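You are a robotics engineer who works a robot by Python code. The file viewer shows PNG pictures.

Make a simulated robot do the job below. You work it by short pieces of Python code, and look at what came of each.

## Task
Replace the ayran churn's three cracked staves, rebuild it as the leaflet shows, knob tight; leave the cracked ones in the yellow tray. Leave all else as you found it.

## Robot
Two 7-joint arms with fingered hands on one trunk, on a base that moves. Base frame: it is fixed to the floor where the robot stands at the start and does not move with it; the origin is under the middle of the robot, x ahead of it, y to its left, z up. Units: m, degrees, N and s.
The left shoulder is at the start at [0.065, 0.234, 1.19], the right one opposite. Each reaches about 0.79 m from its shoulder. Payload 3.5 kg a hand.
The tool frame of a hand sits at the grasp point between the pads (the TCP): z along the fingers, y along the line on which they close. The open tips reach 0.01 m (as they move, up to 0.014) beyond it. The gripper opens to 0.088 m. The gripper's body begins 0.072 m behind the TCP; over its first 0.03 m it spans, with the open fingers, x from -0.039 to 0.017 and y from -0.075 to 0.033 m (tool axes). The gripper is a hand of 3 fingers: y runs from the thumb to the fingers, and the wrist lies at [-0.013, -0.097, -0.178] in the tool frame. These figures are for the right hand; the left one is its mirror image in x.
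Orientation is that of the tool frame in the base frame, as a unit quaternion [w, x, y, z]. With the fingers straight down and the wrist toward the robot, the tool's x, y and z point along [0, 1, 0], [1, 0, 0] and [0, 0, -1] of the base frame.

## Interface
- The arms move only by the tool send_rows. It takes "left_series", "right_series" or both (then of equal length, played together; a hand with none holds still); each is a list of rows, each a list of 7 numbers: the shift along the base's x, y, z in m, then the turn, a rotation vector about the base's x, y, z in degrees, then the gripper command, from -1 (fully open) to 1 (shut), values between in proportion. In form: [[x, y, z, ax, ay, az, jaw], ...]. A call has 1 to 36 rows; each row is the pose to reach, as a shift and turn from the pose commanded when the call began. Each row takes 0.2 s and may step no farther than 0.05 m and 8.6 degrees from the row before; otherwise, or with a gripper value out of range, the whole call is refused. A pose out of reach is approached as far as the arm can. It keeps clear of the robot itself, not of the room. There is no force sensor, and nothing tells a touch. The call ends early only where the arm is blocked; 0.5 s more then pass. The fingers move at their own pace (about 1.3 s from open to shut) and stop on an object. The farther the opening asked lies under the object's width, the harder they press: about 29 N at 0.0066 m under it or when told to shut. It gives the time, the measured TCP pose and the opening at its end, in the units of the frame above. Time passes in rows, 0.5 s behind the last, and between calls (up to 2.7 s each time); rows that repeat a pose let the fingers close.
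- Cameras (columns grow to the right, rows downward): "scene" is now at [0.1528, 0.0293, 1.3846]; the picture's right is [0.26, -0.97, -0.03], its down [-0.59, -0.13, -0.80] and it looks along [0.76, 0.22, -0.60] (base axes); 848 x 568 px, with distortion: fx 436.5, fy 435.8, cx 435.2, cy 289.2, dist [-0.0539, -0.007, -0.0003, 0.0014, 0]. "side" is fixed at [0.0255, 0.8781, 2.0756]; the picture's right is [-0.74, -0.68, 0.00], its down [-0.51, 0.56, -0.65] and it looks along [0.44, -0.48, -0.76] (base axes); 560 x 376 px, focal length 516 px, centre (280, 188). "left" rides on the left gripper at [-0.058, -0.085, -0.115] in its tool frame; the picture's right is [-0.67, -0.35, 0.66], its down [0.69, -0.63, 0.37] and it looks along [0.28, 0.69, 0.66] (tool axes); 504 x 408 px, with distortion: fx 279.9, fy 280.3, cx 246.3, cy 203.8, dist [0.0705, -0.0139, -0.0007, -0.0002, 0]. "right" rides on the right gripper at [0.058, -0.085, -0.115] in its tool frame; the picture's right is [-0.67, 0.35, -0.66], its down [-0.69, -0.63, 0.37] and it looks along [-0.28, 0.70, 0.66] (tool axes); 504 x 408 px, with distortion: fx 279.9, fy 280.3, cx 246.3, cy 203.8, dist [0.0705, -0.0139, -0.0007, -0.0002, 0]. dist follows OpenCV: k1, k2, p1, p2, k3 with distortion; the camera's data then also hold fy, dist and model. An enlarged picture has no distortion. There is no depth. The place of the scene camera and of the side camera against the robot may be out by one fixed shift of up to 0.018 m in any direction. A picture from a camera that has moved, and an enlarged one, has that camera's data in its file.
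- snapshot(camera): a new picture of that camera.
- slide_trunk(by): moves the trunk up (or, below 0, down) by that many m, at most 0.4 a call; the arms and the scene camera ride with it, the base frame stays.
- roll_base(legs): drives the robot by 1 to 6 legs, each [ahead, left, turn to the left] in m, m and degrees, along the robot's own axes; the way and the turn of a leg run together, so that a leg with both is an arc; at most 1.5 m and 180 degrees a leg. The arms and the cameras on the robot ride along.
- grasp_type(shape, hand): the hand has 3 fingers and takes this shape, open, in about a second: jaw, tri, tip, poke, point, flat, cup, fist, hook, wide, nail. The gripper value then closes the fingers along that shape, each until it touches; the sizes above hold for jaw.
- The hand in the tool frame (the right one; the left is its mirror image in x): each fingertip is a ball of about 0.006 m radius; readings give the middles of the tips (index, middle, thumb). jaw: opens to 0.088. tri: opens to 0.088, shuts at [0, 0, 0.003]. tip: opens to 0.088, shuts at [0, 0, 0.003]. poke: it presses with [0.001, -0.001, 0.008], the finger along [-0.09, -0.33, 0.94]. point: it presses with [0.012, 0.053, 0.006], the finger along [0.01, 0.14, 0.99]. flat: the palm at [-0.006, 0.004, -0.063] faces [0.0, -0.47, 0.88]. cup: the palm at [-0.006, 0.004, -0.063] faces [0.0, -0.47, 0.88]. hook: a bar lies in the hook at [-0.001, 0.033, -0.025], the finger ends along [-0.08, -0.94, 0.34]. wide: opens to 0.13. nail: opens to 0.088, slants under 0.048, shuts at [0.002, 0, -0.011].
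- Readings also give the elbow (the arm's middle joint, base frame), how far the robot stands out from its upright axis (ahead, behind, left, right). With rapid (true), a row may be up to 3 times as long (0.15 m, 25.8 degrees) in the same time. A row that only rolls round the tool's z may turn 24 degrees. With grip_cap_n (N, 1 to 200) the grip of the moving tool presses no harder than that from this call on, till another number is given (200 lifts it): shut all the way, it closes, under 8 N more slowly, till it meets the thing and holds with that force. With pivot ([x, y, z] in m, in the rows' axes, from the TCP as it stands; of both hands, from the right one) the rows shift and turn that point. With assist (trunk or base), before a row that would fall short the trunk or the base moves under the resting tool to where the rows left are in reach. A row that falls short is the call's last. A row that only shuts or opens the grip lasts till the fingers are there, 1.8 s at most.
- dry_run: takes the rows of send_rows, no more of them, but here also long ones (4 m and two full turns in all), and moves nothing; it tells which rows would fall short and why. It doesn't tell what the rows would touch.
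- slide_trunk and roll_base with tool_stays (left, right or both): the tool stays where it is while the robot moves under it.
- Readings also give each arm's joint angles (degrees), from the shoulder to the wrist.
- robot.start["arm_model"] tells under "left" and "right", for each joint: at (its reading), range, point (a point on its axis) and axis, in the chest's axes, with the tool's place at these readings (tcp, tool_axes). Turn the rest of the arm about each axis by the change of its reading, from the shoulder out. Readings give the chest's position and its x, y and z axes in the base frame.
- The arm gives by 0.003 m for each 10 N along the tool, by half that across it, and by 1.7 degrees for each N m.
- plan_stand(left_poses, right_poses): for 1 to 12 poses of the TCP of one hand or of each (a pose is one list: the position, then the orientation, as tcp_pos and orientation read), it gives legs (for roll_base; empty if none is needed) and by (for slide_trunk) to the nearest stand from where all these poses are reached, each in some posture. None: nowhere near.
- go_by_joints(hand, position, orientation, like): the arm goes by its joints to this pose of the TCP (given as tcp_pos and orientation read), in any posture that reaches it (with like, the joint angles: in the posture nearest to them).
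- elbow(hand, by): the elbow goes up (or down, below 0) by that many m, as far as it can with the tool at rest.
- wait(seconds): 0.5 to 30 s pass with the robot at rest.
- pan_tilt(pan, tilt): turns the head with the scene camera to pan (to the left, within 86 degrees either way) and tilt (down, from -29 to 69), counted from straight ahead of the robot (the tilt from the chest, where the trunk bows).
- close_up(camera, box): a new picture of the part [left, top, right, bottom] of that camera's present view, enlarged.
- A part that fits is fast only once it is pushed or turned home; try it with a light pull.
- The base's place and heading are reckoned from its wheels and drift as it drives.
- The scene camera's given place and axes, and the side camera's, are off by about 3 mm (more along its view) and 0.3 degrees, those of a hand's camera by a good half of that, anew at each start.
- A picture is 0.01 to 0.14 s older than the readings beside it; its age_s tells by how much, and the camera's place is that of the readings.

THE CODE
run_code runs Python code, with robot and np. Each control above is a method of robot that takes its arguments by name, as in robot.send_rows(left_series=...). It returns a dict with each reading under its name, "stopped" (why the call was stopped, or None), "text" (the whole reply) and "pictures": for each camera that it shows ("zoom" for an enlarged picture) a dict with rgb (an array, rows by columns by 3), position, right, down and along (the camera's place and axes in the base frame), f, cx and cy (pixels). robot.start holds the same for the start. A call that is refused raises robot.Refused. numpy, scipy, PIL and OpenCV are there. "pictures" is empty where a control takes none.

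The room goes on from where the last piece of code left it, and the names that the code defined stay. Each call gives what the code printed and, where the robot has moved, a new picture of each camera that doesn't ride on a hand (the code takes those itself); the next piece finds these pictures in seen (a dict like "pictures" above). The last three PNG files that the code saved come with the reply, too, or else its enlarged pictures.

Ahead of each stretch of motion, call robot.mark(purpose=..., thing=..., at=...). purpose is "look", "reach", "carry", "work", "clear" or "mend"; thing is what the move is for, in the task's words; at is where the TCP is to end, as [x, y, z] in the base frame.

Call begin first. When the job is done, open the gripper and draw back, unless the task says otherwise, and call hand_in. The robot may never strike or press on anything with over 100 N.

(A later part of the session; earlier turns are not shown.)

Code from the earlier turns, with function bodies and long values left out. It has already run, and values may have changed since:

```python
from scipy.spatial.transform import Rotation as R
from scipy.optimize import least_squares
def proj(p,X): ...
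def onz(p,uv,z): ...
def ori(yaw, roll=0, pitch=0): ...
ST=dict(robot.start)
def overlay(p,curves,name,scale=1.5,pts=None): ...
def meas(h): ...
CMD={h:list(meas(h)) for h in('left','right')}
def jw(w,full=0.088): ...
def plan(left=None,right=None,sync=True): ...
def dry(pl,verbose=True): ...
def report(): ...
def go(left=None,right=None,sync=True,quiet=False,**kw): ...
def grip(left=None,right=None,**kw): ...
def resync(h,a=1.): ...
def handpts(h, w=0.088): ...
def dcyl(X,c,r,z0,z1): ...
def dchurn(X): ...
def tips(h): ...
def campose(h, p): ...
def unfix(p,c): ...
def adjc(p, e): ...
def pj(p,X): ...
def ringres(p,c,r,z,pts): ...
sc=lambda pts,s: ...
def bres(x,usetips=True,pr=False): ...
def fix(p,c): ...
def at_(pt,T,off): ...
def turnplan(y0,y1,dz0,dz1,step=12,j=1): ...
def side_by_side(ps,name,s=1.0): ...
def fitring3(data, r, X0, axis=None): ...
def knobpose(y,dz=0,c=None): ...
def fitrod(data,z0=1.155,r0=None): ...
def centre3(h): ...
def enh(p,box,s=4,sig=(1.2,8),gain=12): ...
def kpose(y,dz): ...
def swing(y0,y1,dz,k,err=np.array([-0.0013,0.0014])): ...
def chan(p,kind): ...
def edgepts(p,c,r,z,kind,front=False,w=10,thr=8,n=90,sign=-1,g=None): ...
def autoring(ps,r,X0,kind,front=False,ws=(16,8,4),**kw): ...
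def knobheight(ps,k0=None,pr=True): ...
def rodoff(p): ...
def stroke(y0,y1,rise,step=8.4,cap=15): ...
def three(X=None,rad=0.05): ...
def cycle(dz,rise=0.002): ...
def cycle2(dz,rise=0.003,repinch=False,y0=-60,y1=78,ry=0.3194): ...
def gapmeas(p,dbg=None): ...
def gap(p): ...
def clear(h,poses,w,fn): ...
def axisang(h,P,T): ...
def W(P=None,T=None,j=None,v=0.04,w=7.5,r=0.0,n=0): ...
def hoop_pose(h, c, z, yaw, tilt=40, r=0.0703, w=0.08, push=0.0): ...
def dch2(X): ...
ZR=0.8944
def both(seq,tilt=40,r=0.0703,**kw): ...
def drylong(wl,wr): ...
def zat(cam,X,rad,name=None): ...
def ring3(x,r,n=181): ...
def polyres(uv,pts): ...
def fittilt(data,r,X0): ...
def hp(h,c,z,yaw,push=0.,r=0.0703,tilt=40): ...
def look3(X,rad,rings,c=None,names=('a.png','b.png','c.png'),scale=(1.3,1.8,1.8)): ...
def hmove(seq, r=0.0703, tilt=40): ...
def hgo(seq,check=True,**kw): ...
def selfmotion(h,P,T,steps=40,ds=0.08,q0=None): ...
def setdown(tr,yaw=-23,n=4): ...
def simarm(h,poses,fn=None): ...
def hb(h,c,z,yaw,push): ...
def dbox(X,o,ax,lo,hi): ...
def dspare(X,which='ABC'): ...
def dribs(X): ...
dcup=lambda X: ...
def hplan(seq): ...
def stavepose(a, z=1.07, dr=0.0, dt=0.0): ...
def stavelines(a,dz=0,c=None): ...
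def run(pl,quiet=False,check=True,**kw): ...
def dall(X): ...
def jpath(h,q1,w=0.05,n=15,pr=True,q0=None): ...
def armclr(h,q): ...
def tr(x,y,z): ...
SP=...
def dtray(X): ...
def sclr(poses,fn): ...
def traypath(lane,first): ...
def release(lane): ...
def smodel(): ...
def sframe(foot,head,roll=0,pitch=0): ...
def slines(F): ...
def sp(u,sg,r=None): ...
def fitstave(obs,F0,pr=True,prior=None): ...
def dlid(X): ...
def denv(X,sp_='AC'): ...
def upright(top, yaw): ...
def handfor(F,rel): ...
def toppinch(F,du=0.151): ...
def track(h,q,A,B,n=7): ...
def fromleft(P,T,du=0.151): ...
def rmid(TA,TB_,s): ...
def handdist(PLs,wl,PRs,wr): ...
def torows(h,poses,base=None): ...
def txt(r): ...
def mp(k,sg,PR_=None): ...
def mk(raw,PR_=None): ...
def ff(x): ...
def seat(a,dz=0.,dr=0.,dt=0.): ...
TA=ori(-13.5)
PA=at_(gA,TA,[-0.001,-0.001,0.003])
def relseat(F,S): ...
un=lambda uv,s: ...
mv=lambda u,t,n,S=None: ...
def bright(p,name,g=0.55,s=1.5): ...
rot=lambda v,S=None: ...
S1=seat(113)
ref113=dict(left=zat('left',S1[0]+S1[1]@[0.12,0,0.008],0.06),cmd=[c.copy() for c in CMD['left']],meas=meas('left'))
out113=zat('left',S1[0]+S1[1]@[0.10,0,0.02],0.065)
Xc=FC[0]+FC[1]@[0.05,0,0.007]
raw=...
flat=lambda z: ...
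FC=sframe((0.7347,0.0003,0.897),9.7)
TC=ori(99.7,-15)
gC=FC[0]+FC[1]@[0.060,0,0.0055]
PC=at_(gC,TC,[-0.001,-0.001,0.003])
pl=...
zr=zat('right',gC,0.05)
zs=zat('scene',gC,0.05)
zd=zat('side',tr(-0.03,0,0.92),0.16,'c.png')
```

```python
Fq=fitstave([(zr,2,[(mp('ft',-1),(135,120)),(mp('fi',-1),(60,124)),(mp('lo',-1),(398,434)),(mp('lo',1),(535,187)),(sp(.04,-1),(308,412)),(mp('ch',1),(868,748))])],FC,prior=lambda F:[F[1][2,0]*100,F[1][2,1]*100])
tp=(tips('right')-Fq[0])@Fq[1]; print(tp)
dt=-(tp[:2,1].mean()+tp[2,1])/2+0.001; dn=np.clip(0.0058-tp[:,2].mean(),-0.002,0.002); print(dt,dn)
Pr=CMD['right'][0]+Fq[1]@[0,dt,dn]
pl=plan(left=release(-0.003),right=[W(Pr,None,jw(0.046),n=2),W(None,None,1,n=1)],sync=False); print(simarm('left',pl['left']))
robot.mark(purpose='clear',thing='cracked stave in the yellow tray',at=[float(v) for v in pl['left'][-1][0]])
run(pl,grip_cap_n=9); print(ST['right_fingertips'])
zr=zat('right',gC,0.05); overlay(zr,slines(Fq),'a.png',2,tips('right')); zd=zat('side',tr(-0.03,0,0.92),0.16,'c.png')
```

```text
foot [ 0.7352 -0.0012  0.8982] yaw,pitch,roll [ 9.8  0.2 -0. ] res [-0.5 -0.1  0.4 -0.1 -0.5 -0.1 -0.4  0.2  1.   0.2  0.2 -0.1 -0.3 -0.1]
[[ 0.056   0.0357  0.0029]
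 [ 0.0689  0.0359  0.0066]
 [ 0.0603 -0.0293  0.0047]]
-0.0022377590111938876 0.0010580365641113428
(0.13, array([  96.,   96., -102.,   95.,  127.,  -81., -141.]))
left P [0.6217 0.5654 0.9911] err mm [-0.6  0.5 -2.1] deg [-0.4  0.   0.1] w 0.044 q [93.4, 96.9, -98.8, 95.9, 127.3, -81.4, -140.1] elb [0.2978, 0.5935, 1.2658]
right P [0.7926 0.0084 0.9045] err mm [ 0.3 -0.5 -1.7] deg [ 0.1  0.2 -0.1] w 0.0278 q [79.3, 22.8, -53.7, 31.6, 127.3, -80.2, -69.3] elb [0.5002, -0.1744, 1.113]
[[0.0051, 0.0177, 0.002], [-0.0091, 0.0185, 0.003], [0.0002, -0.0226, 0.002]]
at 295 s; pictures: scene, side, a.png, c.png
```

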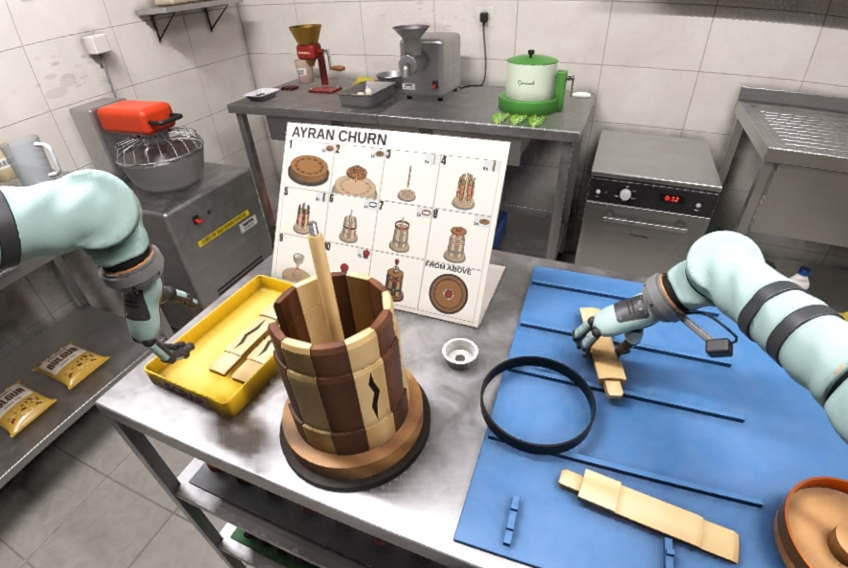

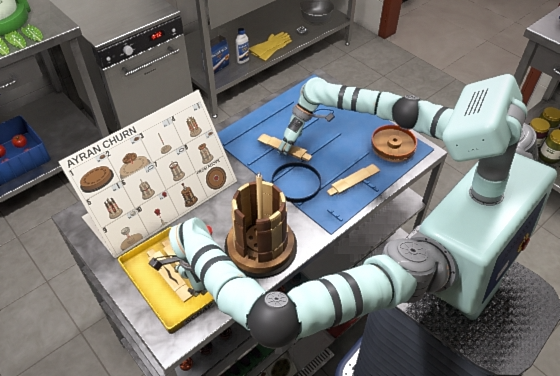

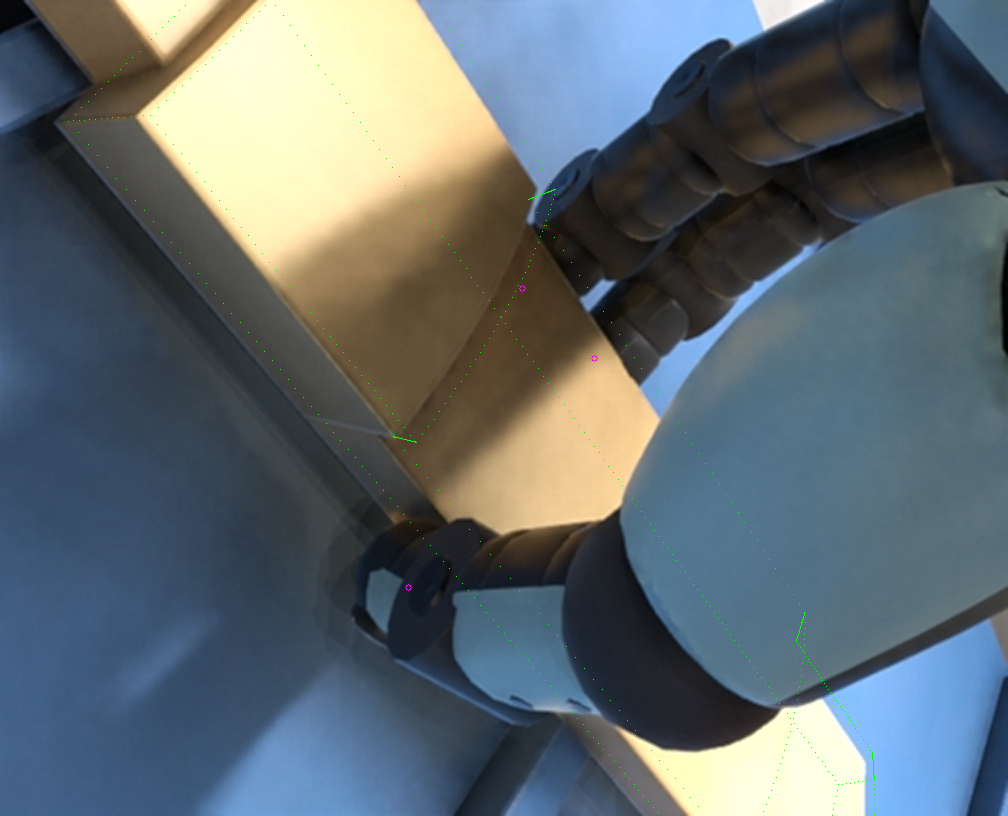

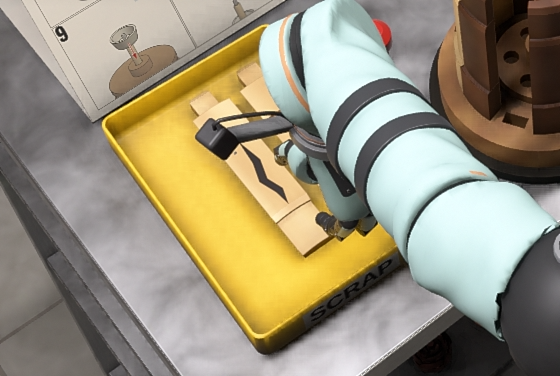

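```python
Pm,Tm=meas('right'); relR=(Tm.T@(Fq[0]-Pm),Tm.T@Fq[1])
for top,yaw in(((0.72,0.17,1.17),5),((0.71,0.15,1.16),10)):
    FH=upright(top,yaw); PH,TH=toppinch(FH,0.150); PR,TR=handfor(FH,relR); P0,T0=CMD['right']
    wr=[W(P0+[0,0,0.012],v=0.006),W(P0+[-0.005,0,0.05],rmid(T0,TR,0.08),v=0.02,w=4.5,r=0.02),W((0.75,0.06,1.03),rmid(T0,TR,0.55),r=0.05,v=0.02,w=5),W(PR,TR,v=0.02,w=5)]
    wl=[W((0.66,0.53,1.11),ori(-125,0,-22),jw(0.036),r=0.05,w=8.4),W((0.71,0.38,1.22),ori(-60,0,-3),r=0.05,w=8.4),W(PH+[0,0,0.048],TH,w=8.4)]
    pl=plan(left=wl,right=wr,sync=False); r=dry(pl,False)
    print(len(pl['left']),txt(r),simarm('right',pl['right'],denv),simarm('left',pl['left'],denv),clear('right',pl['right'][3:],0.036,lambda X:denv(X,'A')),clear('left',pl['left'],0.045,denv),handdist((PH,TH),.035,(PR,TR),.035),PR)
    print([round(float(denv(np.array([(p+T@relR[0])+T@relR[1]@[u,0,0.005] for u in(-.024,0,.08,.165)]),'A').min()),3) for p,T,j in pl['right']])
```

```text
23 ['left hand would fall short: row 8 (row 8: joint 5 at its end (1 is at the shoulder); short by 0.009 m and 3.0 degrees; another posture of the arm reaches the last pose; with assist the robot looks for a place from which the rows are in reach)'] (0.036, array([ 43.,  11., -40.,  96., -17., -21., -42.])) (0.12, array([ 112.,   49.,  -72.,   84.,  111., -106.,   98.])) 0.042 0.073 0.075 [0.7135 0.1691 1.0631]
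[0.029, 0.03, 0.033, 0.039, 0.039, 0.038, 0.037, 0.039, 0.041, 0.043, 0.045, 0.047, 0.049, 0.051, 0.053, 0.055, 0.056, 0.058, 0.061, 0.064, 0.068, 0.068, 0.068]
24 ['left hand would fall short: row 9 (row 9: joint 5 at its end (1 is at the shoulder); short by 0.025 m and 8.0 degrees; another posture of the arm reaches the last pose; with assist the robot looks for a place from which the rows are in reach)'] (0.035, array([ 40.,  16., -39., 100.,  -2., -14., -56.])) (0.12, array([ 115.,   46.,  -76.,   85.,  112., -107.,  108.])) 0.032 0.07 0.075 [0.7036 0.1485 1.0531]
[0.029, 0.03, 0.033, 0.039, 0.039, 0.038, 0.038, 0.039, 0.041, 0.043, 0.045, 0.046, 0.048, 0.049, 0.05, 0.051, 0.051, 0.052, 0.053, 0.055, 0.058, 0.058, 0.058, 0.058]
at 295 s; pictures: scene, side
```

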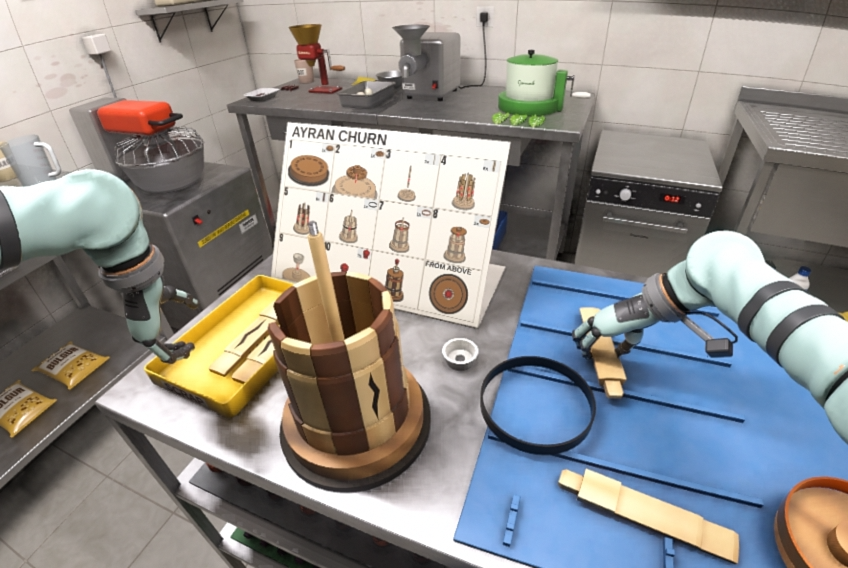

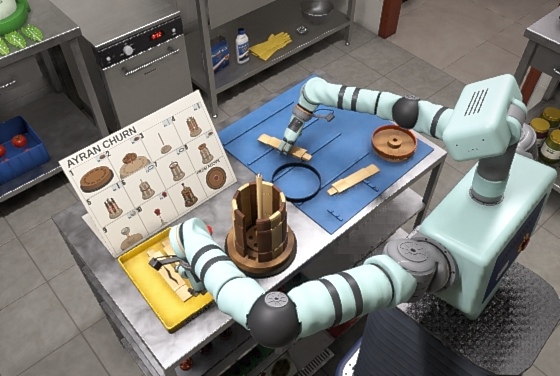

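```python
FH=upright((0.72,0.17,1.175),5); PH,TH=toppinch(FH,0.150); PR,TR=handfor(FH,relR); P0,T0=CMD['right']
wr=[W(P0+[0,0,0.012],v=0.006),W(P0+[-0.005,0,0.05],rmid(T0,TR,0.08),v=0.02,w=4.5,r=0.02),W((0.75,0.06,1.03),rmid(T0,TR,0.55),r=0.05,v=0.02,w=5),W(PR,TR,v=0.02,w=5)]
def fromtray(PH,TH): return [W((0.66,0.50,1.11),ori(-120,10,-25),jw(0.036),r=0.05,w=8.4),W((0.715,0.37,1.21),ori(-55,10,-3),r=0.05,w=8.4),W(PH+[0,0,0.048],TH,w=8.4)]
pl=plan(left=fromtray(PH,TH),right=wr,sync=False); r=dry(pl,False)
print(len(pl['left']),txt(r),simarm('right',pl['right'],denv),simarm('left',pl['left'],denv),clear('left',pl['left'],0.045,denv))
if 'every row' in r['text']:
    robot.mark(purpose='carry',thing='spare stave, to the other hand',at=[float(v) for v in PR])
    run(pl); print(ST['right_fingertips'])
    Pm,Tm=meas('right'); F=(Pm+Tm@relR[0],Tm@relR[1]); X=F[0]+F[1]@[0.1,0,0.008]
    zr=zat('right',X,0.1); overlay(zr,slines(F),'a.png',2,tips('left')); zs=zat('scene',X,0.09); overlay(zs,slines(F),'b.png',1.5,tips('left')); zl=zat('left',F[0]+F[1]@[0.13,0,0.008],0.06); overlay(zl,slines(F),'c.png',2,tips('left'))
```

```text
23 ['every row is in reach'] (0.036, array([ 44.,  11., -40.,  97., -17., -22., -41.])) (0.154, array([ 150.,   40., -133.,   83.,  137.,  -59.,   74.])) 0.069
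left P [0.7166 0.1682 1.2101] err mm [ 0.2 -0.5 -0.9] deg [-0.   0.   0.3] w 0.0351 q [145.5, 44.4, -124.0, 83.6, 129.8, -66.0, 80.2] elb [0.3955, 0.3583, 1.4256]
right P [0.7148 0.1678 1.0677] err mm [ 1.3 -1.3 -0.4] deg [-0.   0.1  0. ] w 0.0275 q [43.5, 11.4, -40.1, 97.6, -15.1, -22.5, -42.2] elb [0.3944, -0.168, 0.9433]
[[0.0051, 0.0177, 0.002], [-0.0091, 0.0185, 0.003], [0.0013, -0.0205, 0.0009]]
at 300 s; pictures: scene, side, a.png, b.png, c.png
```

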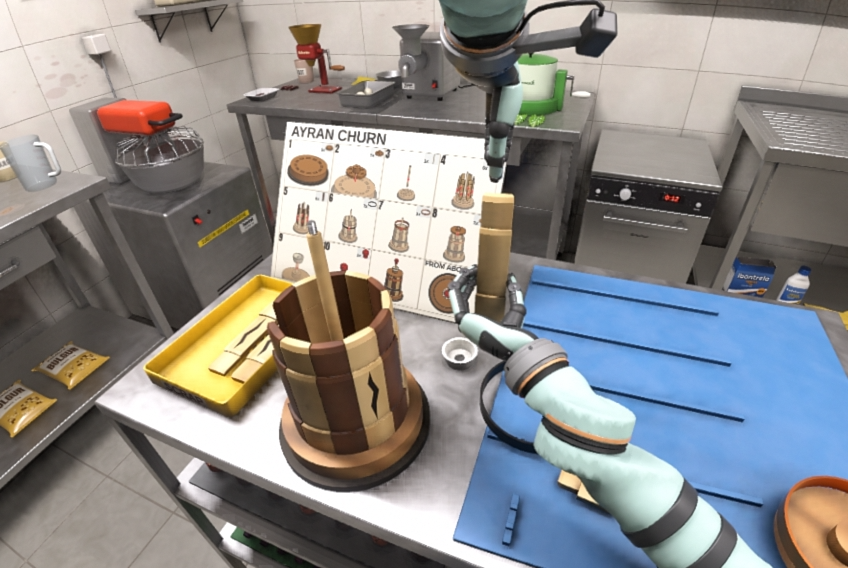

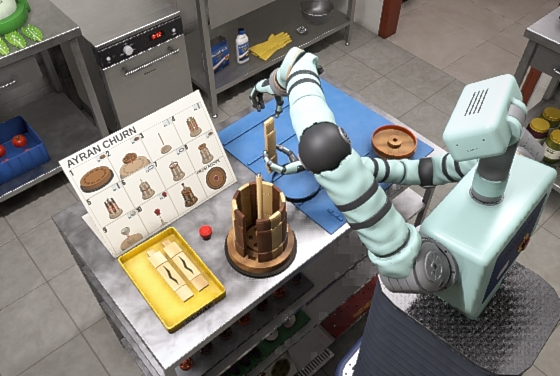

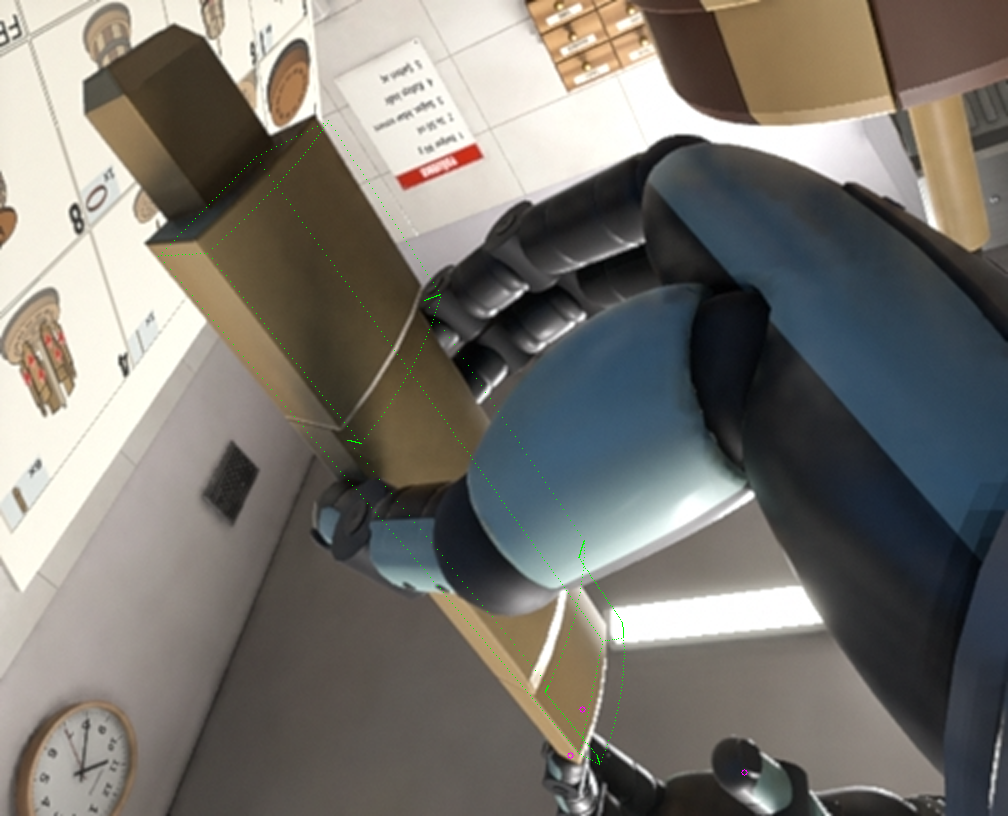

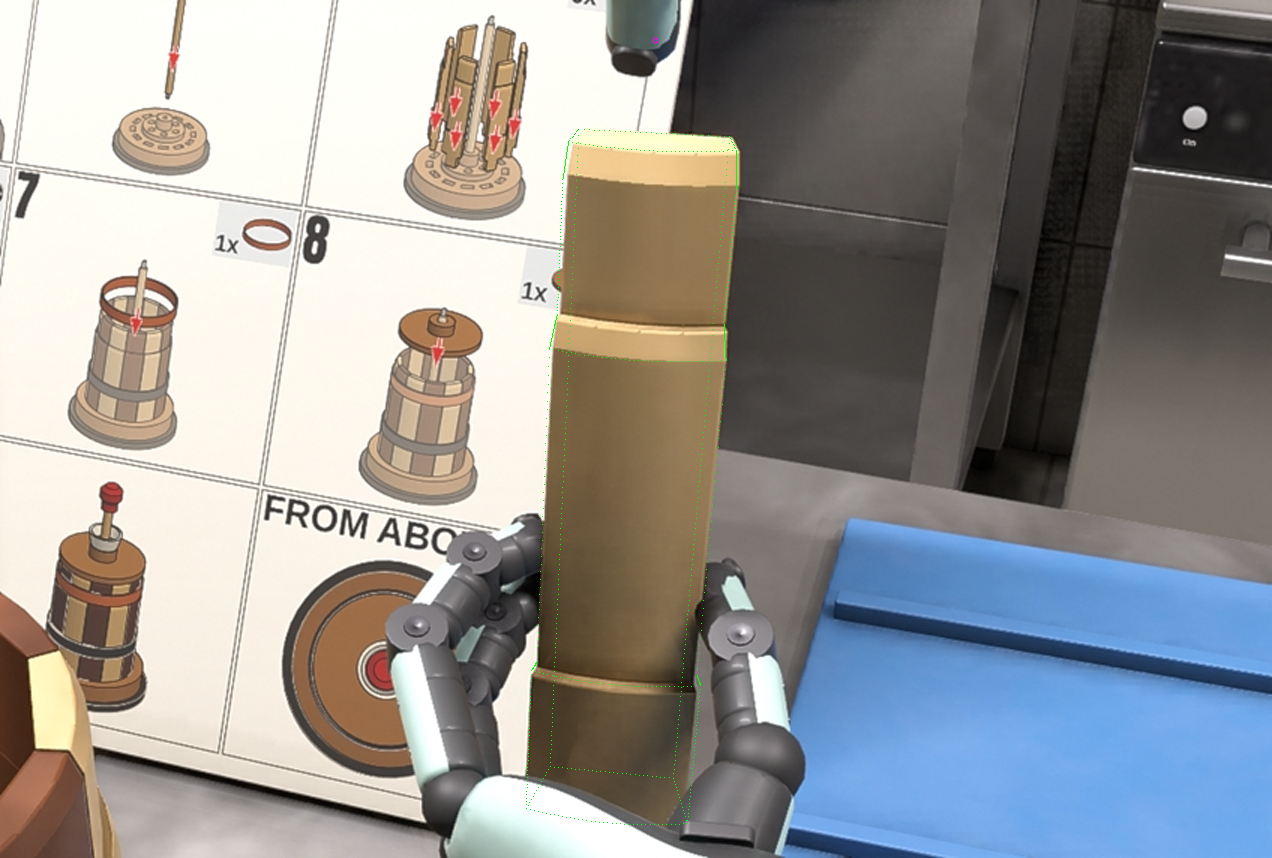

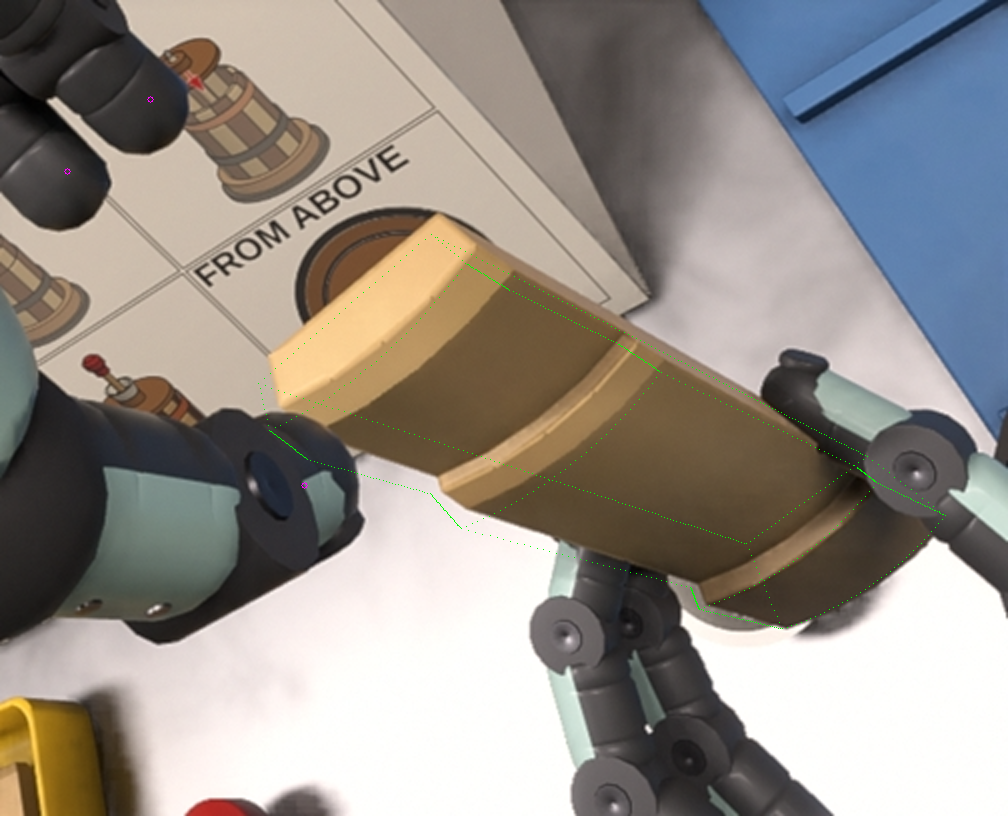

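```python
raw=[(zl,2,[('in',-1,440,212),('in',1,268,355),('top',-1,475,243),('top',1,278,406),('ch',-1,513,272),('st',-1,626,330),('st',1,438,473),('ce',1,469,508),('ce',-1,668,360),('lo',1,705,603),('ft',1,786,627)]),
     (zs,1.5,[('in',1,578,129),('in',-1,733,138),('top',1,569,141),('top',-1,739,153),('ch',1,566,174),('ch',-1,738,185),('st',1,559,313),('st',-1,725,326),('lo',1,532,673),('lo',-1,695,690)])]
Fl=fitstave(mk(raw[:1]),F); F2=fitstave(mk(raw),F); print(relseat(Fl,F),relseat(F2,F))
PG,TG=toppinch(Fl,0.149); e=meas('left')[0]-CMD['left'][0]
print(PG,np.degrees(R.from_matrix(TG@TH.T).as_rotvec()),TG.T@(meas('left')[0]-PG))
robot.mark(purpose='reach',thing='spare stave, from the other hand',at=[float(v) for v in PG])
go(left=[W(PG-e-TG[:,2]*0.026,TG,v=0.015,w=5,r=0.006),W(PG-e,TG,jw(0.028),v=0.013)])
tp=(tips('left')-Fl[0])@Fl[1]; print(tp)
if abs(tp[:,1].mean())<0.003 and abs(tp[:,0].mean()-0.149)<0.004:
    grip(left=1,grip_cap_n=16); print(ST['left_fingertips'],ST['right_fingertips'])
zl=zat('left',Fl[0]+Fl[1]@[0.13,0,0.008],0.06); overlay(zl,slines(Fl),'c.png',2,tips('left'))
```

```text
foot [0.7176 0.1677 1.0099] yaw,pitch,roll [-20.  -88.2  23.8] res [ 0.8  0.4  0.1  0.9  0.1 -0.2 -0.1 -0.5  0.6 -0.4 -0.1  0.1 -0.6  0.3 -0.8  0.1 -0.4 -0.2 -0.  -0.4  0.3  0.1]
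foot [0.7181 0.1685 1.0078] yaw,pitch,roll [ -9.6 -88.1  13.7] res [-0.1  1.  -0.3  1.3 -0.8  0.2 -0.5 -0.2 -0.5 -0.  -1.2  0.3 -1.1  0.5 -1.4  0.2 -1.5  0.  -0.4 -0.3  0.1  0.3  1.6  0.6  0.5  0.8  1.5  0.2  0.4 -0.   0.9  0.8  0.5  0.9  0.9 -0.4  0.4 -0.4  0.6
  0.5  0.3  0.4]
(array([ 0.4, -0.8,  3.7]), array([-1.2,  1.5, -0.7])) (array([-1.7,  0.1,  3.1]), array([-0.9,  1.8, -0.5]))
[0.7184 0.1648 1.1619] [ 0.5888  1.6702 -1.1825] [ 0.0041 -0.0029 -0.048 ]
left P [0.7193 0.1664 1.1604] err mm [ 1.1  1.1 -2.4] deg [0.4 0.1 0.3] w 0.0278 q [141.6, 43.1, -124.7, 86.4, 125.0, -61.7, 82.2] elb [0.4136, 0.3529, 1.4142]
right P [0.7149 0.1677 1.0676] err mm [ 1.4 -1.4 -0.5] deg [-0.   0.1  0. ] w 0.0275 q [43.5, 11.4, -40.2, 97.7, -15.1, -22.5, -42.2] elb [0.3944, -0.168, 0.9433]
[[ 0.1476 -0.0044 -0.0157]
 [ 0.1482  0.0096 -0.0168]
 [ 0.1486  0.0002  0.0206]]
left P [0.7191 0.1662 1.1609] err mm [ 0.9  0.9 -1.9] deg [ 0.2 -0.1  0.3] w 0.0065 q [141.6, 43.1, -124.7, 86.4, 125.0, -61.7, 82.2] elb [0.4164, 0.3526, 1.4121]
right P [0.7146 0.1677 1.0678] err mm [ 1.1 -1.4 -0.3] deg [-0.1  0.1  0.1] w 0.0274 q [43.5, 11.4, -40.2, 97.7, -15.1, -22.6, -42.2] elb [0.3944, -0.168, 0.9433]
[[-0.005, 0.0082, 0.0031], [0.0093, 0.0083, 0.0031], [-0.0007, -0.011, 0.002]] [[0.0055, 0.0169, 0.0034], [-0.0079, 0.0191, 0.0028], [0.0022, -0.0221, 0.0027]]
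at 303 s; pictures: scene, side, c.png
```

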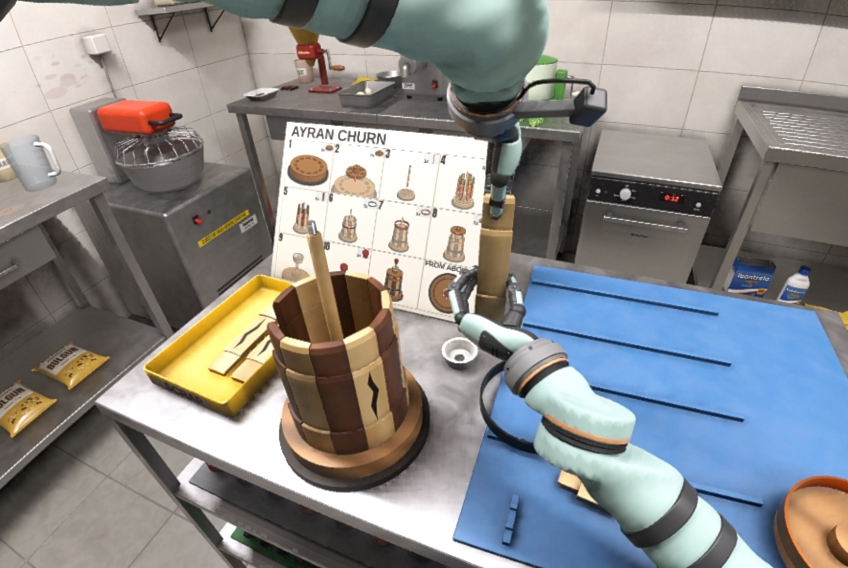

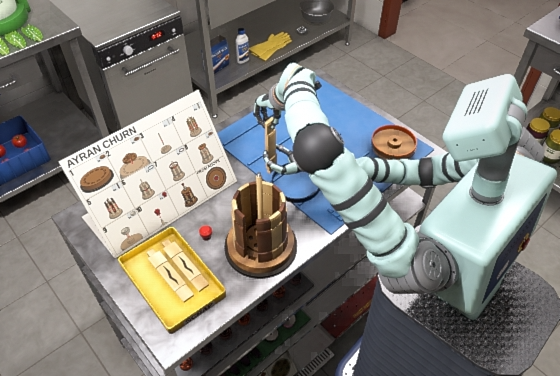

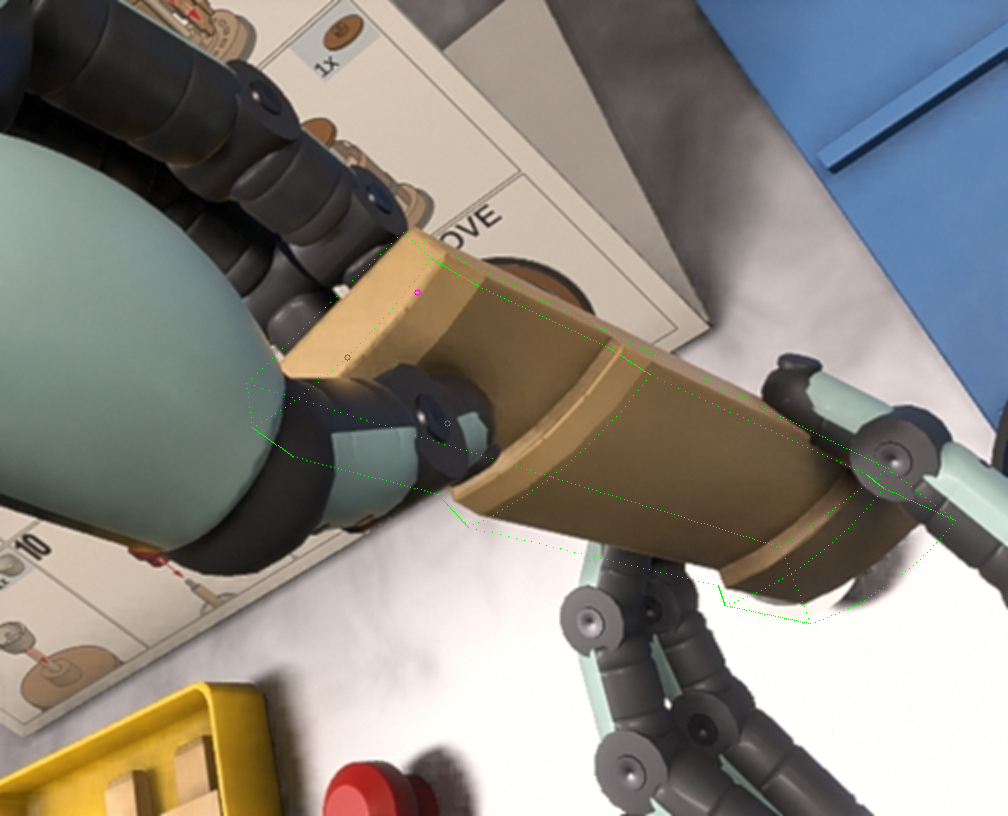

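```python
Pm,Tm=meas('left'); relL=(Tm.T@(Fl[0]-Pm),Tm.T@Fl[1]); print(relL)
PI,TI=handfor(seat(113,0.036,0.028),relL); print(PI)
PRc,TRc=CMD['right']
wr=[W(None,None,jw(0.058),n=2),W(PRc-TRc[:,2]*0.05,v=0.02,r=0.02),W((0.69,0.04,1.04),ori(70,-50),r=0.04,v=0.03,w=8.4),W((0.64,-0.04,1.0),ori(25,-8),jw(0.055),v=0.03,w=8.4)]
wl=[W(None,None,n=5),W((0.735,0.30,1.16),ori(-15,3),v=0.03,w=6,r=0.05),W((0.675,0.44,1.135),ori(-42,3),v=0.03,w=6,r=0.05),W(PI+[0.015,0.022,0.008],rmid(ori(-42),TI,0.8),v=0.03,r=0.02),W(PI-[0.001,0.002,0],TI,v=0.015)]
pl=plan(left=wl,right=wr,sync=False); r=dry(pl,False)
print(len(pl['left']),txt(r),simarm('right',pl['right'],denv),simarm('left',pl['left'],denv),clear('right',pl['right'],0.058,lambda X:denv(X,'A')),clear('left',pl['left'],0.01,denv))
print(sclr(pl['left'],denv)); b=handpts('right',0.058)
print([round(float((np.linalg.norm((SP@l[1].T+l[0])[:,None]-(b[:,:3]@r_[1].T+r_[0])[None],axis=2)-b[None,:,3]).min()),3) for l,r_ in zip(pl['left'],pl['right'])])
pl2=plan(right=wr+[W(PA+[0,0,0.06],TA)]); print(simarm('right',pl2['right'],denv),txt(dry(pl2,False)))
```

```text
(array([-0.0009,  0.0026,  0.151 ]), array([[ 0.0039,  1.    ,  0.0056],
       [ 0.0019,  0.0056, -1.    ],
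       [-1.    ,  0.0039, -0.0019]]))
[0.5728 0.4033 1.106 ]
20 ['every row is in reach'] (0.054, array([  46.,  -22.,   13.,  116.,   37., -142.,   22.])) (0.106, array([ 116.,  102., -105.,  107.,  156.,  -71.,  -31.])) 0.04 0.015
[0.074, 0.074, 0.074, 0.074, 0.074, 0.076, 0.062, 0.052, 0.048, 0.039, 0.028, 0.022, 0.025, 0.035, 0.04, 0.034, 0.023, 0.019, 0.014, 0.008]
[0.01, 0.01, 0.01, 0.022, 0.026, 0.028, 0.054, 0.098, 0.14, 0.182, 0.222, 0.258, 0.293, 0.328, 0.355, 0.376, 0.39, 0.396, 0.392, 0.38]
(0.054, array([  24.,  -22.,  -13.,  128.,   17., -143.,   65.])) ['every row is in reach']
at 303 s; pictures: scene, side
```

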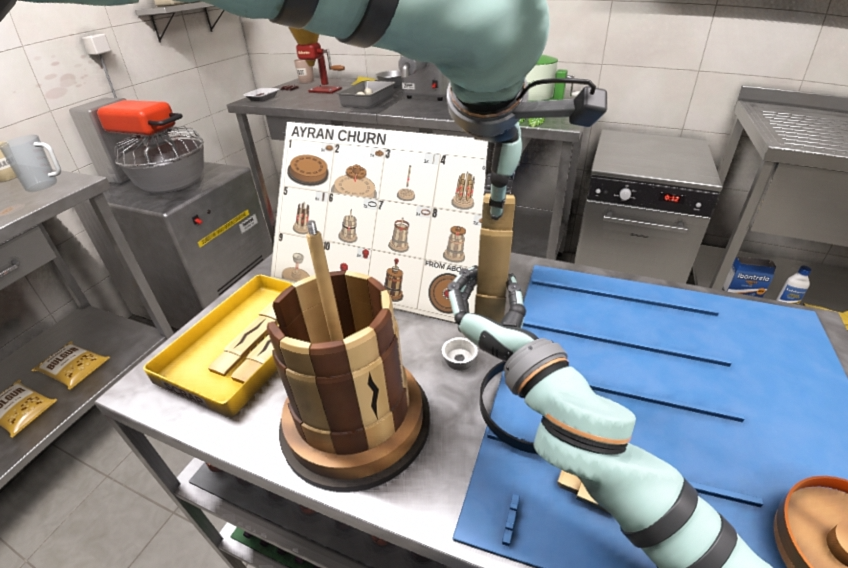

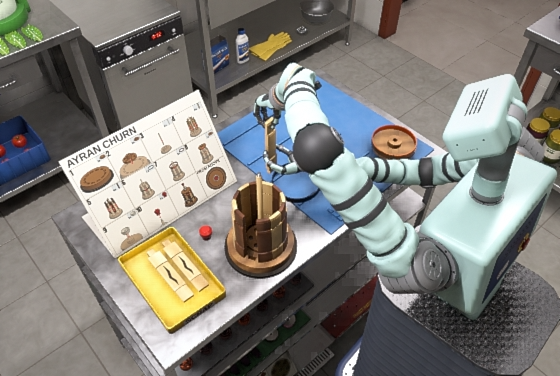

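```python
wr=[W(None,None,jw(0.058),n=2),W(PRc-TRc[:,2]*0.05,v=0.02,r=0.02),W((0.67,0.03,1.04),ori(75,-62),v=0.03,w=8.4)]
pl=plan(left=wl,right=wr,sync=False); sa=simarm('right',pl['right'],denv); print(sa)
sm=selfmotion('right',wr[-1]['P'],wr[-1]['T'],steps=40,q0=sa[1])
if sm[0][1][1]<sm[-1][1][1]: sm=sm[::-1]
for q,e in sm[39::5]: print('   ',np.round(q),np.round(e,2))
robot.mark(purpose='carry',thing='new stave to its place in the churn',at=[float(v) for v in PI])
run(pl); print(ST['left_fingertips'])
Pm,Tm=meas('left'); F=(Pm+Tm@relL[0],Tm@relL[1]); X=F[0]+F[1]@[0.07,0,0.008]
zs=zat('scene',X,0.085); overlay(zs,slines(F),'b.png',1.5); zl=zat('left',F[0]+F[1]@[0.105,0,-0.003],0.062); overlay(zl,slines(F),'c.png',2)
```

```text
(0.054, array([ 37.,   9., -22., 123.,  34., -93., -26.]))
    [ 37.   9. -22. 123.  34. -93. -26.] [ 0.37 -0.17  0.92]
    [ 44.  22. -31. 123.  37. -90. -12.] [ 0.4  -0.23  0.96]
    [ 52.  34. -42. 124.  38. -86.   2.] [ 0.43 -0.27  1.01]
    [ 62.  43. -54. 124.  38. -82.  15.] [ 0.45 -0.3   1.07]
    [ 74.  50. -67. 124.  37. -78.  27.] [ 0.46 -0.31  1.13]
    [ 86.  53. -81. 125.  35. -74.  39.] [ 0.47 -0.31  1.19]
    [ 99.  53. -96. 125.  33. -71.  50.] [ 0.47 -0.29  1.24]
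    [ 111.   51. -110.  124.   29.  -68.   63.] [ 0.47 -0.26  1.29]
left P [0.5719 0.402  1.1037] err mm [ 0.1  0.7 -2.3] deg [ 0.1 -0.1  0.4] w 0.0052 q [114.3, 102.0, -103.2, 108.2, 154.6, -70.1, -29.7] elb [0.2719, 0.5907, 1.2902]
right P [0.6693 0.031  1.0394] err mm [-0.7  1.  -0.6] deg [ 0.   0.1 -0. ] w 0.0588 q [39.1, 14.0, -24.7, 123.2, 35.9, -92.5, -21.7] elb [0.3788, -0.1926, 0.934]
[[-0.0058, 0.0072, 0.003], [0.0081, 0.0072, 0.0028], [-0.0016, -0.0112, 0.0028]]
at 308 s; pictures: scene, side, b.png, c.png
```

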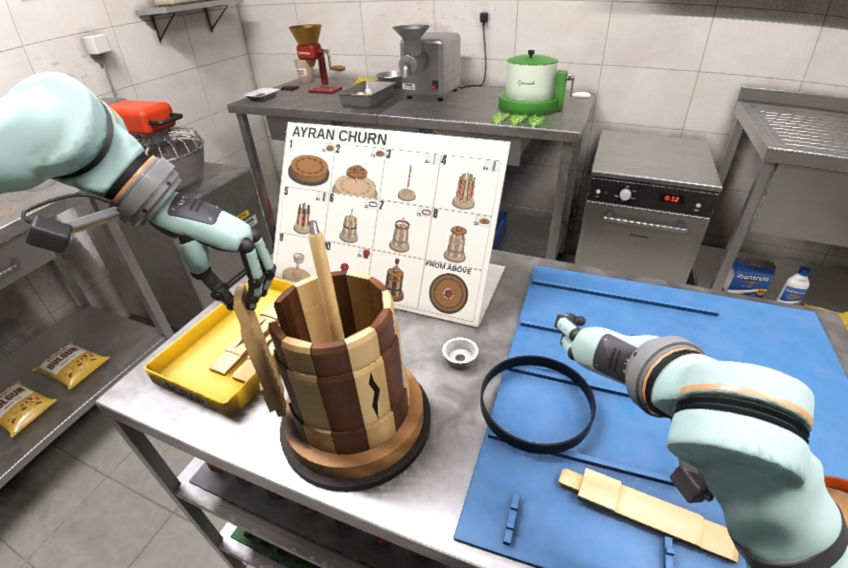

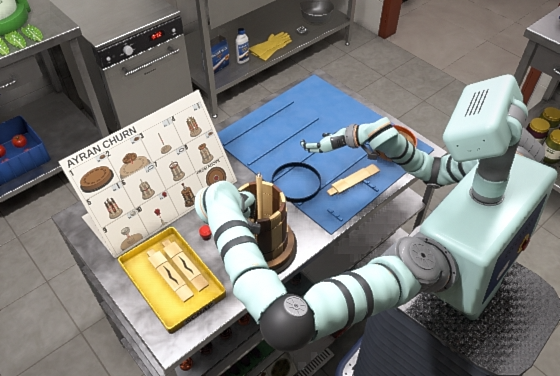

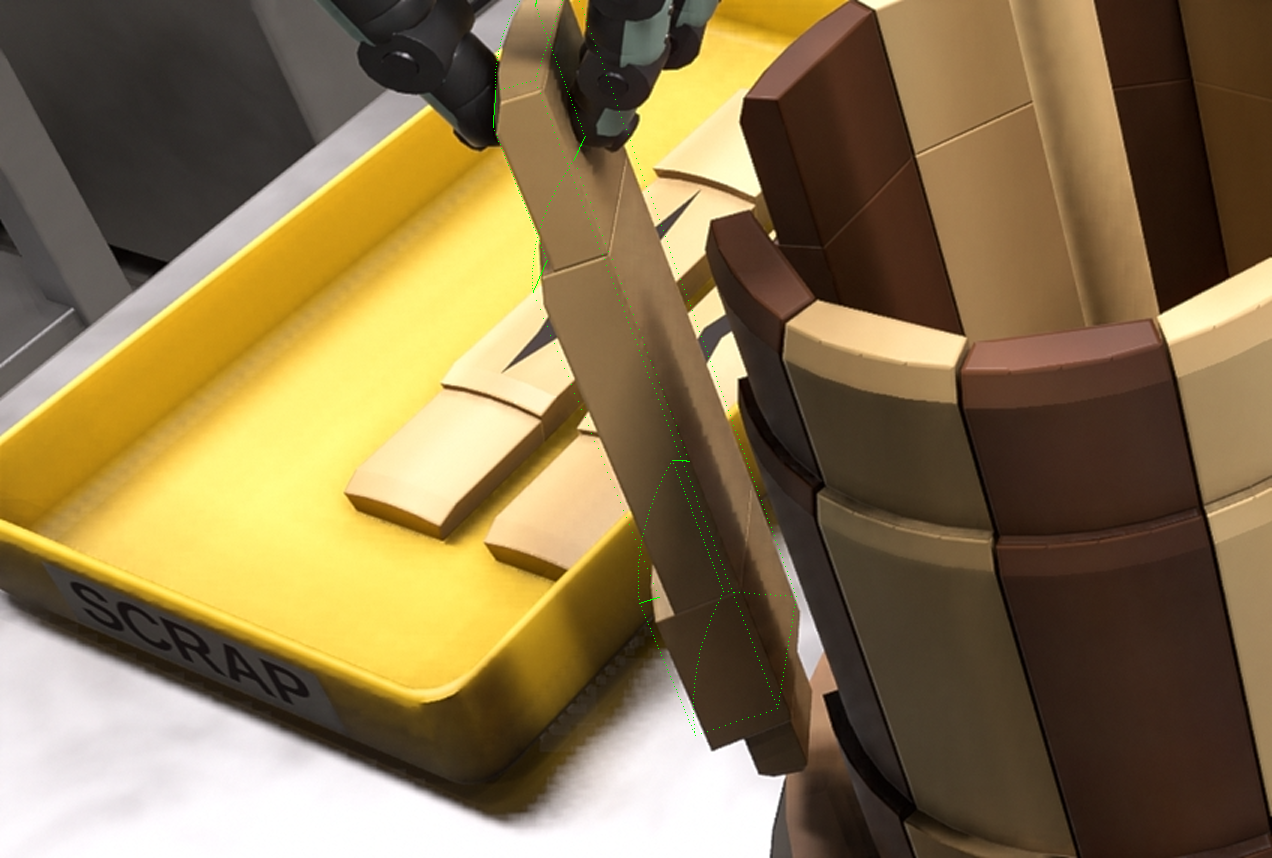

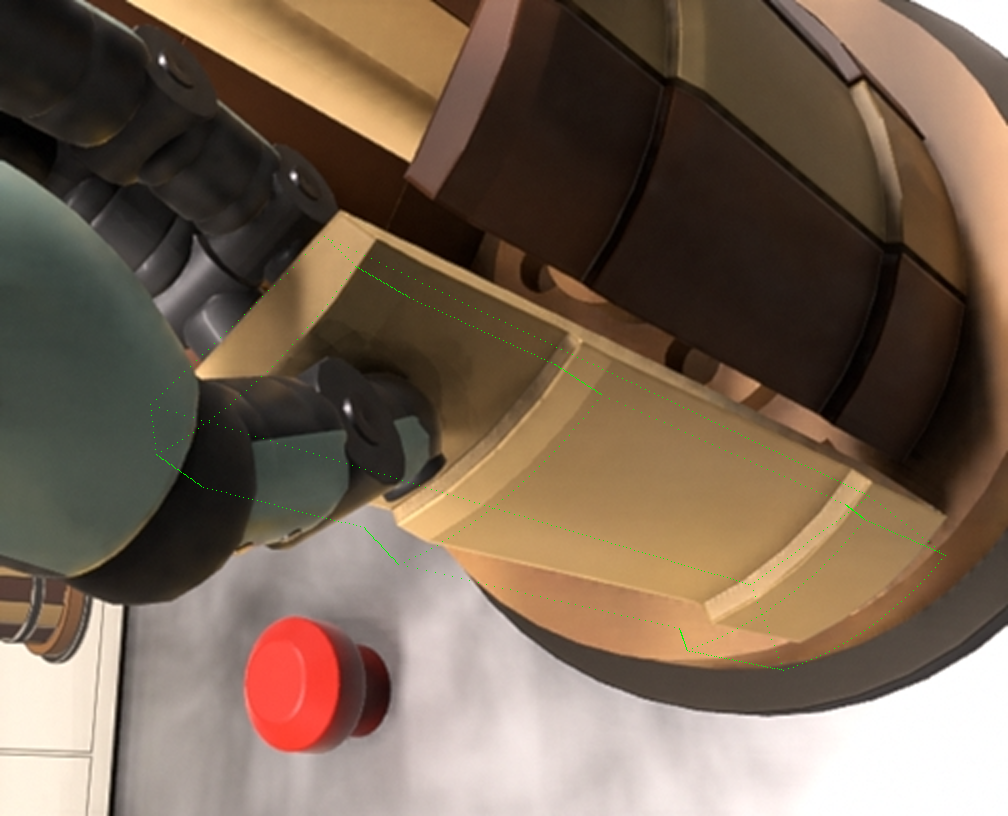

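```python
def camshift(p,s,pts,S):
    # shift of the whole scene that brings a seated stave's corners onto the picture
    f=lambda d:np.concatenate([(proj(p,S[1]@mp(k,sg)+S[0]+d)[0]-un((u,v),s))*np.linalg.norm(S[1]@mp(k,sg)+S[0]-p['position'])/p['f']*1000 for k,sg,u,v in pts]+[d*100])
    r=least_squares(f,np.zeros(3),x_scale=.001,loss='soft_l1',f_scale=.6); return r.x,np.round(r.fun[:-3],1)
N143=seat(143,0,0.0015)
def rel(p,s,pts,npts,F0,S,N):
    Fs=fitstave(mk([(p,s,pts)]),F0); d,res=camshift(p,s,npts,N); Fs=(Fs[0]-d,Fs[1])
    print('  shift',np.round(S[1].T@d*1000,1),res); print('  foot u,t,n',*relseat(Fs,S),'top',np.round(S[1].T@(Fs[0]+Fs[1]@[.165,0,0]-S[0])*1000,1),'tip',np.round(S[1].T@(Fs[0]+Fs[1]@[-.024,0,0]-S[0])*1000,1)); return Fs
Fref=rel(ref113['left'],2,[('in',-1,355,203),('st',-1,566,324),('ce',1,413,511),('lo',-1,853,465),('lo',1,695,595),('ft',-1,930,503),('ft',1,779,612)],[('in',1,361,205),('top',1,391,238),('st',1,577,328),('lo',1,862,470),('ft',1,933,502),('st',-1,672,91),('lo',-1,934,277),('ft',-1,998,321)],S1,S1,N143)
cur=[('in',-1,342,210),('top',-1,373,240),('ch',-1,415,268),('st',-1,566,331),('ce',-1,612,362),('ce',1,432,542),('lo',-1,871,485),('lo',1,714,622),('ft',-1,945,519),('ft',1,801,641)]
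Fc=rel(zl,2,cur,[('in',1,404,176),('top',1,434,199),('st',1,585,280),('lo',1,830,421),('ft',1,902,463),('st',-1,667,80),('lo',-1,900,254),('ft',-1,964,298)],F,S1,N143)
Fb=fitstave(mk([(zl,2,cur),(zs,1.5,[('in',-1,543,92),('top',-1,501,101),('ce',-1,544,276),('lo',-1,657,620),('ft',-1,712,749),('fi',-1,789,721),('fi',1,799,610)])]),F); print(relseat(Fb,S1),np.round(S1[1].T@(Fb[0]+Fb[1]@[.165,0,0]-S1[0])*1000,1))
print('mortise',[np.round(S1[1].T@(onz(out113,un(uv,2),.919)-S1[0])*1000,1) for uv in((737,403),(773,447))],'neighbour foot',np.round(S1[1].T@(onz(out113,un((826,429),2),.919)-S1[0])*1000,1),np.round(S1[1].T@(onz(zl,un((902,463),2),.919)-S1[0])*1000,1))
```

```text
foot [0.5835 0.3771 0.9236] yaw,pitch,roll [-164.8  -89.4   98.7] res [-0.2 -0.1 -0.1 -0.4  0.4  0.5  0.3  0.7 -0.5 -0.6 -0.4  0.   0.4 -0. ]
  shift [0.5 0.6 0.3] [ 0.4  0.9 -0.  -0.1 -0.6 -0.1 -0.5 -0.4  0.1 -0.1 -0.1  0.   0.2 -0.6  0.4  1.6]
  foot u,t,n [ 4.1 -0.6  2.2] [ 0.9 -0.1 -0.6] top [169.1  -2.3   2.5] tip [-19.9  -0.4   2.2]
foot [0.5696 0.3969 0.9512] yaw,pitch,roll [  53.8  -89.5 -116.4] res [ 0.2  0.7  0.  -0.2  1.  -0.2 -0.1  0.2 -0.  -0.3 -1.2  0.2 -0.4 -0.5 -0.7 -0.   0.5 -0.   0.4  0.2]
  shift [ 0.6 -0.6  0.4] [ 0.9  0.2 -0.1 -0.5 -0.8 -0.1  0.4  0.4  0.1 -0.5 -0.5  0.2  0.1 -0.6 -0.1  1.9]
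  foot u,t,n [31.6 -4.5 25.9] [ 4.5 -0.2  0.4] top [196.6  -3.4  26.5] tip [ 7.6 -4.6 25.8]
foot [0.5695 0.3971 0.9524] yaw,pitch,roll [  70.3  -89.6 -133.1] res [-0.1  0.5 -0.3 -0.3  0.7 -0.3 -0.3  0.2 -0.2 -0.3 -1.7  0.2 -0.6 -0.3 -1.2 -0.   0.2  0.1 -0.2  0.2 -1.3 -0.   0.2  0.1 -0.3  5.   0.9 -0.   0.9  0.2 -1.2  0.6 -1.3  0.7]
(array([33.4, -5.1, 26.4]), array([ 4.1, -0.3,  0.3])) [198.3  -4.2  27.3]
mortise [array([ 0. , -9.5,  1.1]), array([ 0. , -9.6, 11.6])] neighbour foot [  0.  -19.5  14.7] [  0.  -19.6  14.7]
at 308 s; pictures: none, as the robot has not moved
```

```python
relC=(CMD['left'][1].T@(Fc[0]-CMD['left'][0]),CMD['left'][1].T@Fc[1])
def tgt(S,u,t,n,yaw=0.): return S[0]+mv(u,t,n,S),S[1]@R.from_euler('x',yaw,degrees=True).as_matrix()
P1,T1=handfor(tgt(S1,31,-0.4,17,0.6),relC); P2,T2=handfor(tgt(S1,29,-0.4,6,0.6),relC)
robot.mark(purpose='carry',thing='new stave into the gap',at=[float(v) for v in P2])
go(left=[W(P1,T1,v=0.007,w=2.5,r=0.004),W(P2,T2,v=0.006)]); print(ST['left_fingertips'])
F=tgt(S1,29,-0.4,6,0.6); zl=zat('left',F[0]+F[1]@[0.105,0,0.004],0.062); bright(zl,'c.png',0.7,2)
zf=zat('left',S1[0]+mv(25,0,10,S1),0.04); bright(zf,'a.png',0.7,2)
```

```text
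left P [0.5829 0.3854 1.1012] err mm [ 0.1  1.8 -2.2] deg [ 0.1 -0.1  0.2] w 0.0052 q [113.3, 97.7, -102.4, 106.3, 155.8, -69.9, -32.4] elb [0.2905, 0.5869, 1.2961]
right P [0.6694 0.0311 1.0394] err mm [-0.6  1.1 -0.6] deg [ 0.   0.1 -0. ] w 0.0588 q [39.1, 14.0, -24.7, 123.2, 35.9, -92.5, -21.7] elb [0.3788, -0.1926, 0.934]
[[-0.0058, 0.0072, 0.003], [0.0081, 0.0072, 0.0028], [-0.0016, -0.0112, 0.0028]]
at 310 s; pictures: scene, side, c.png, a.png
```

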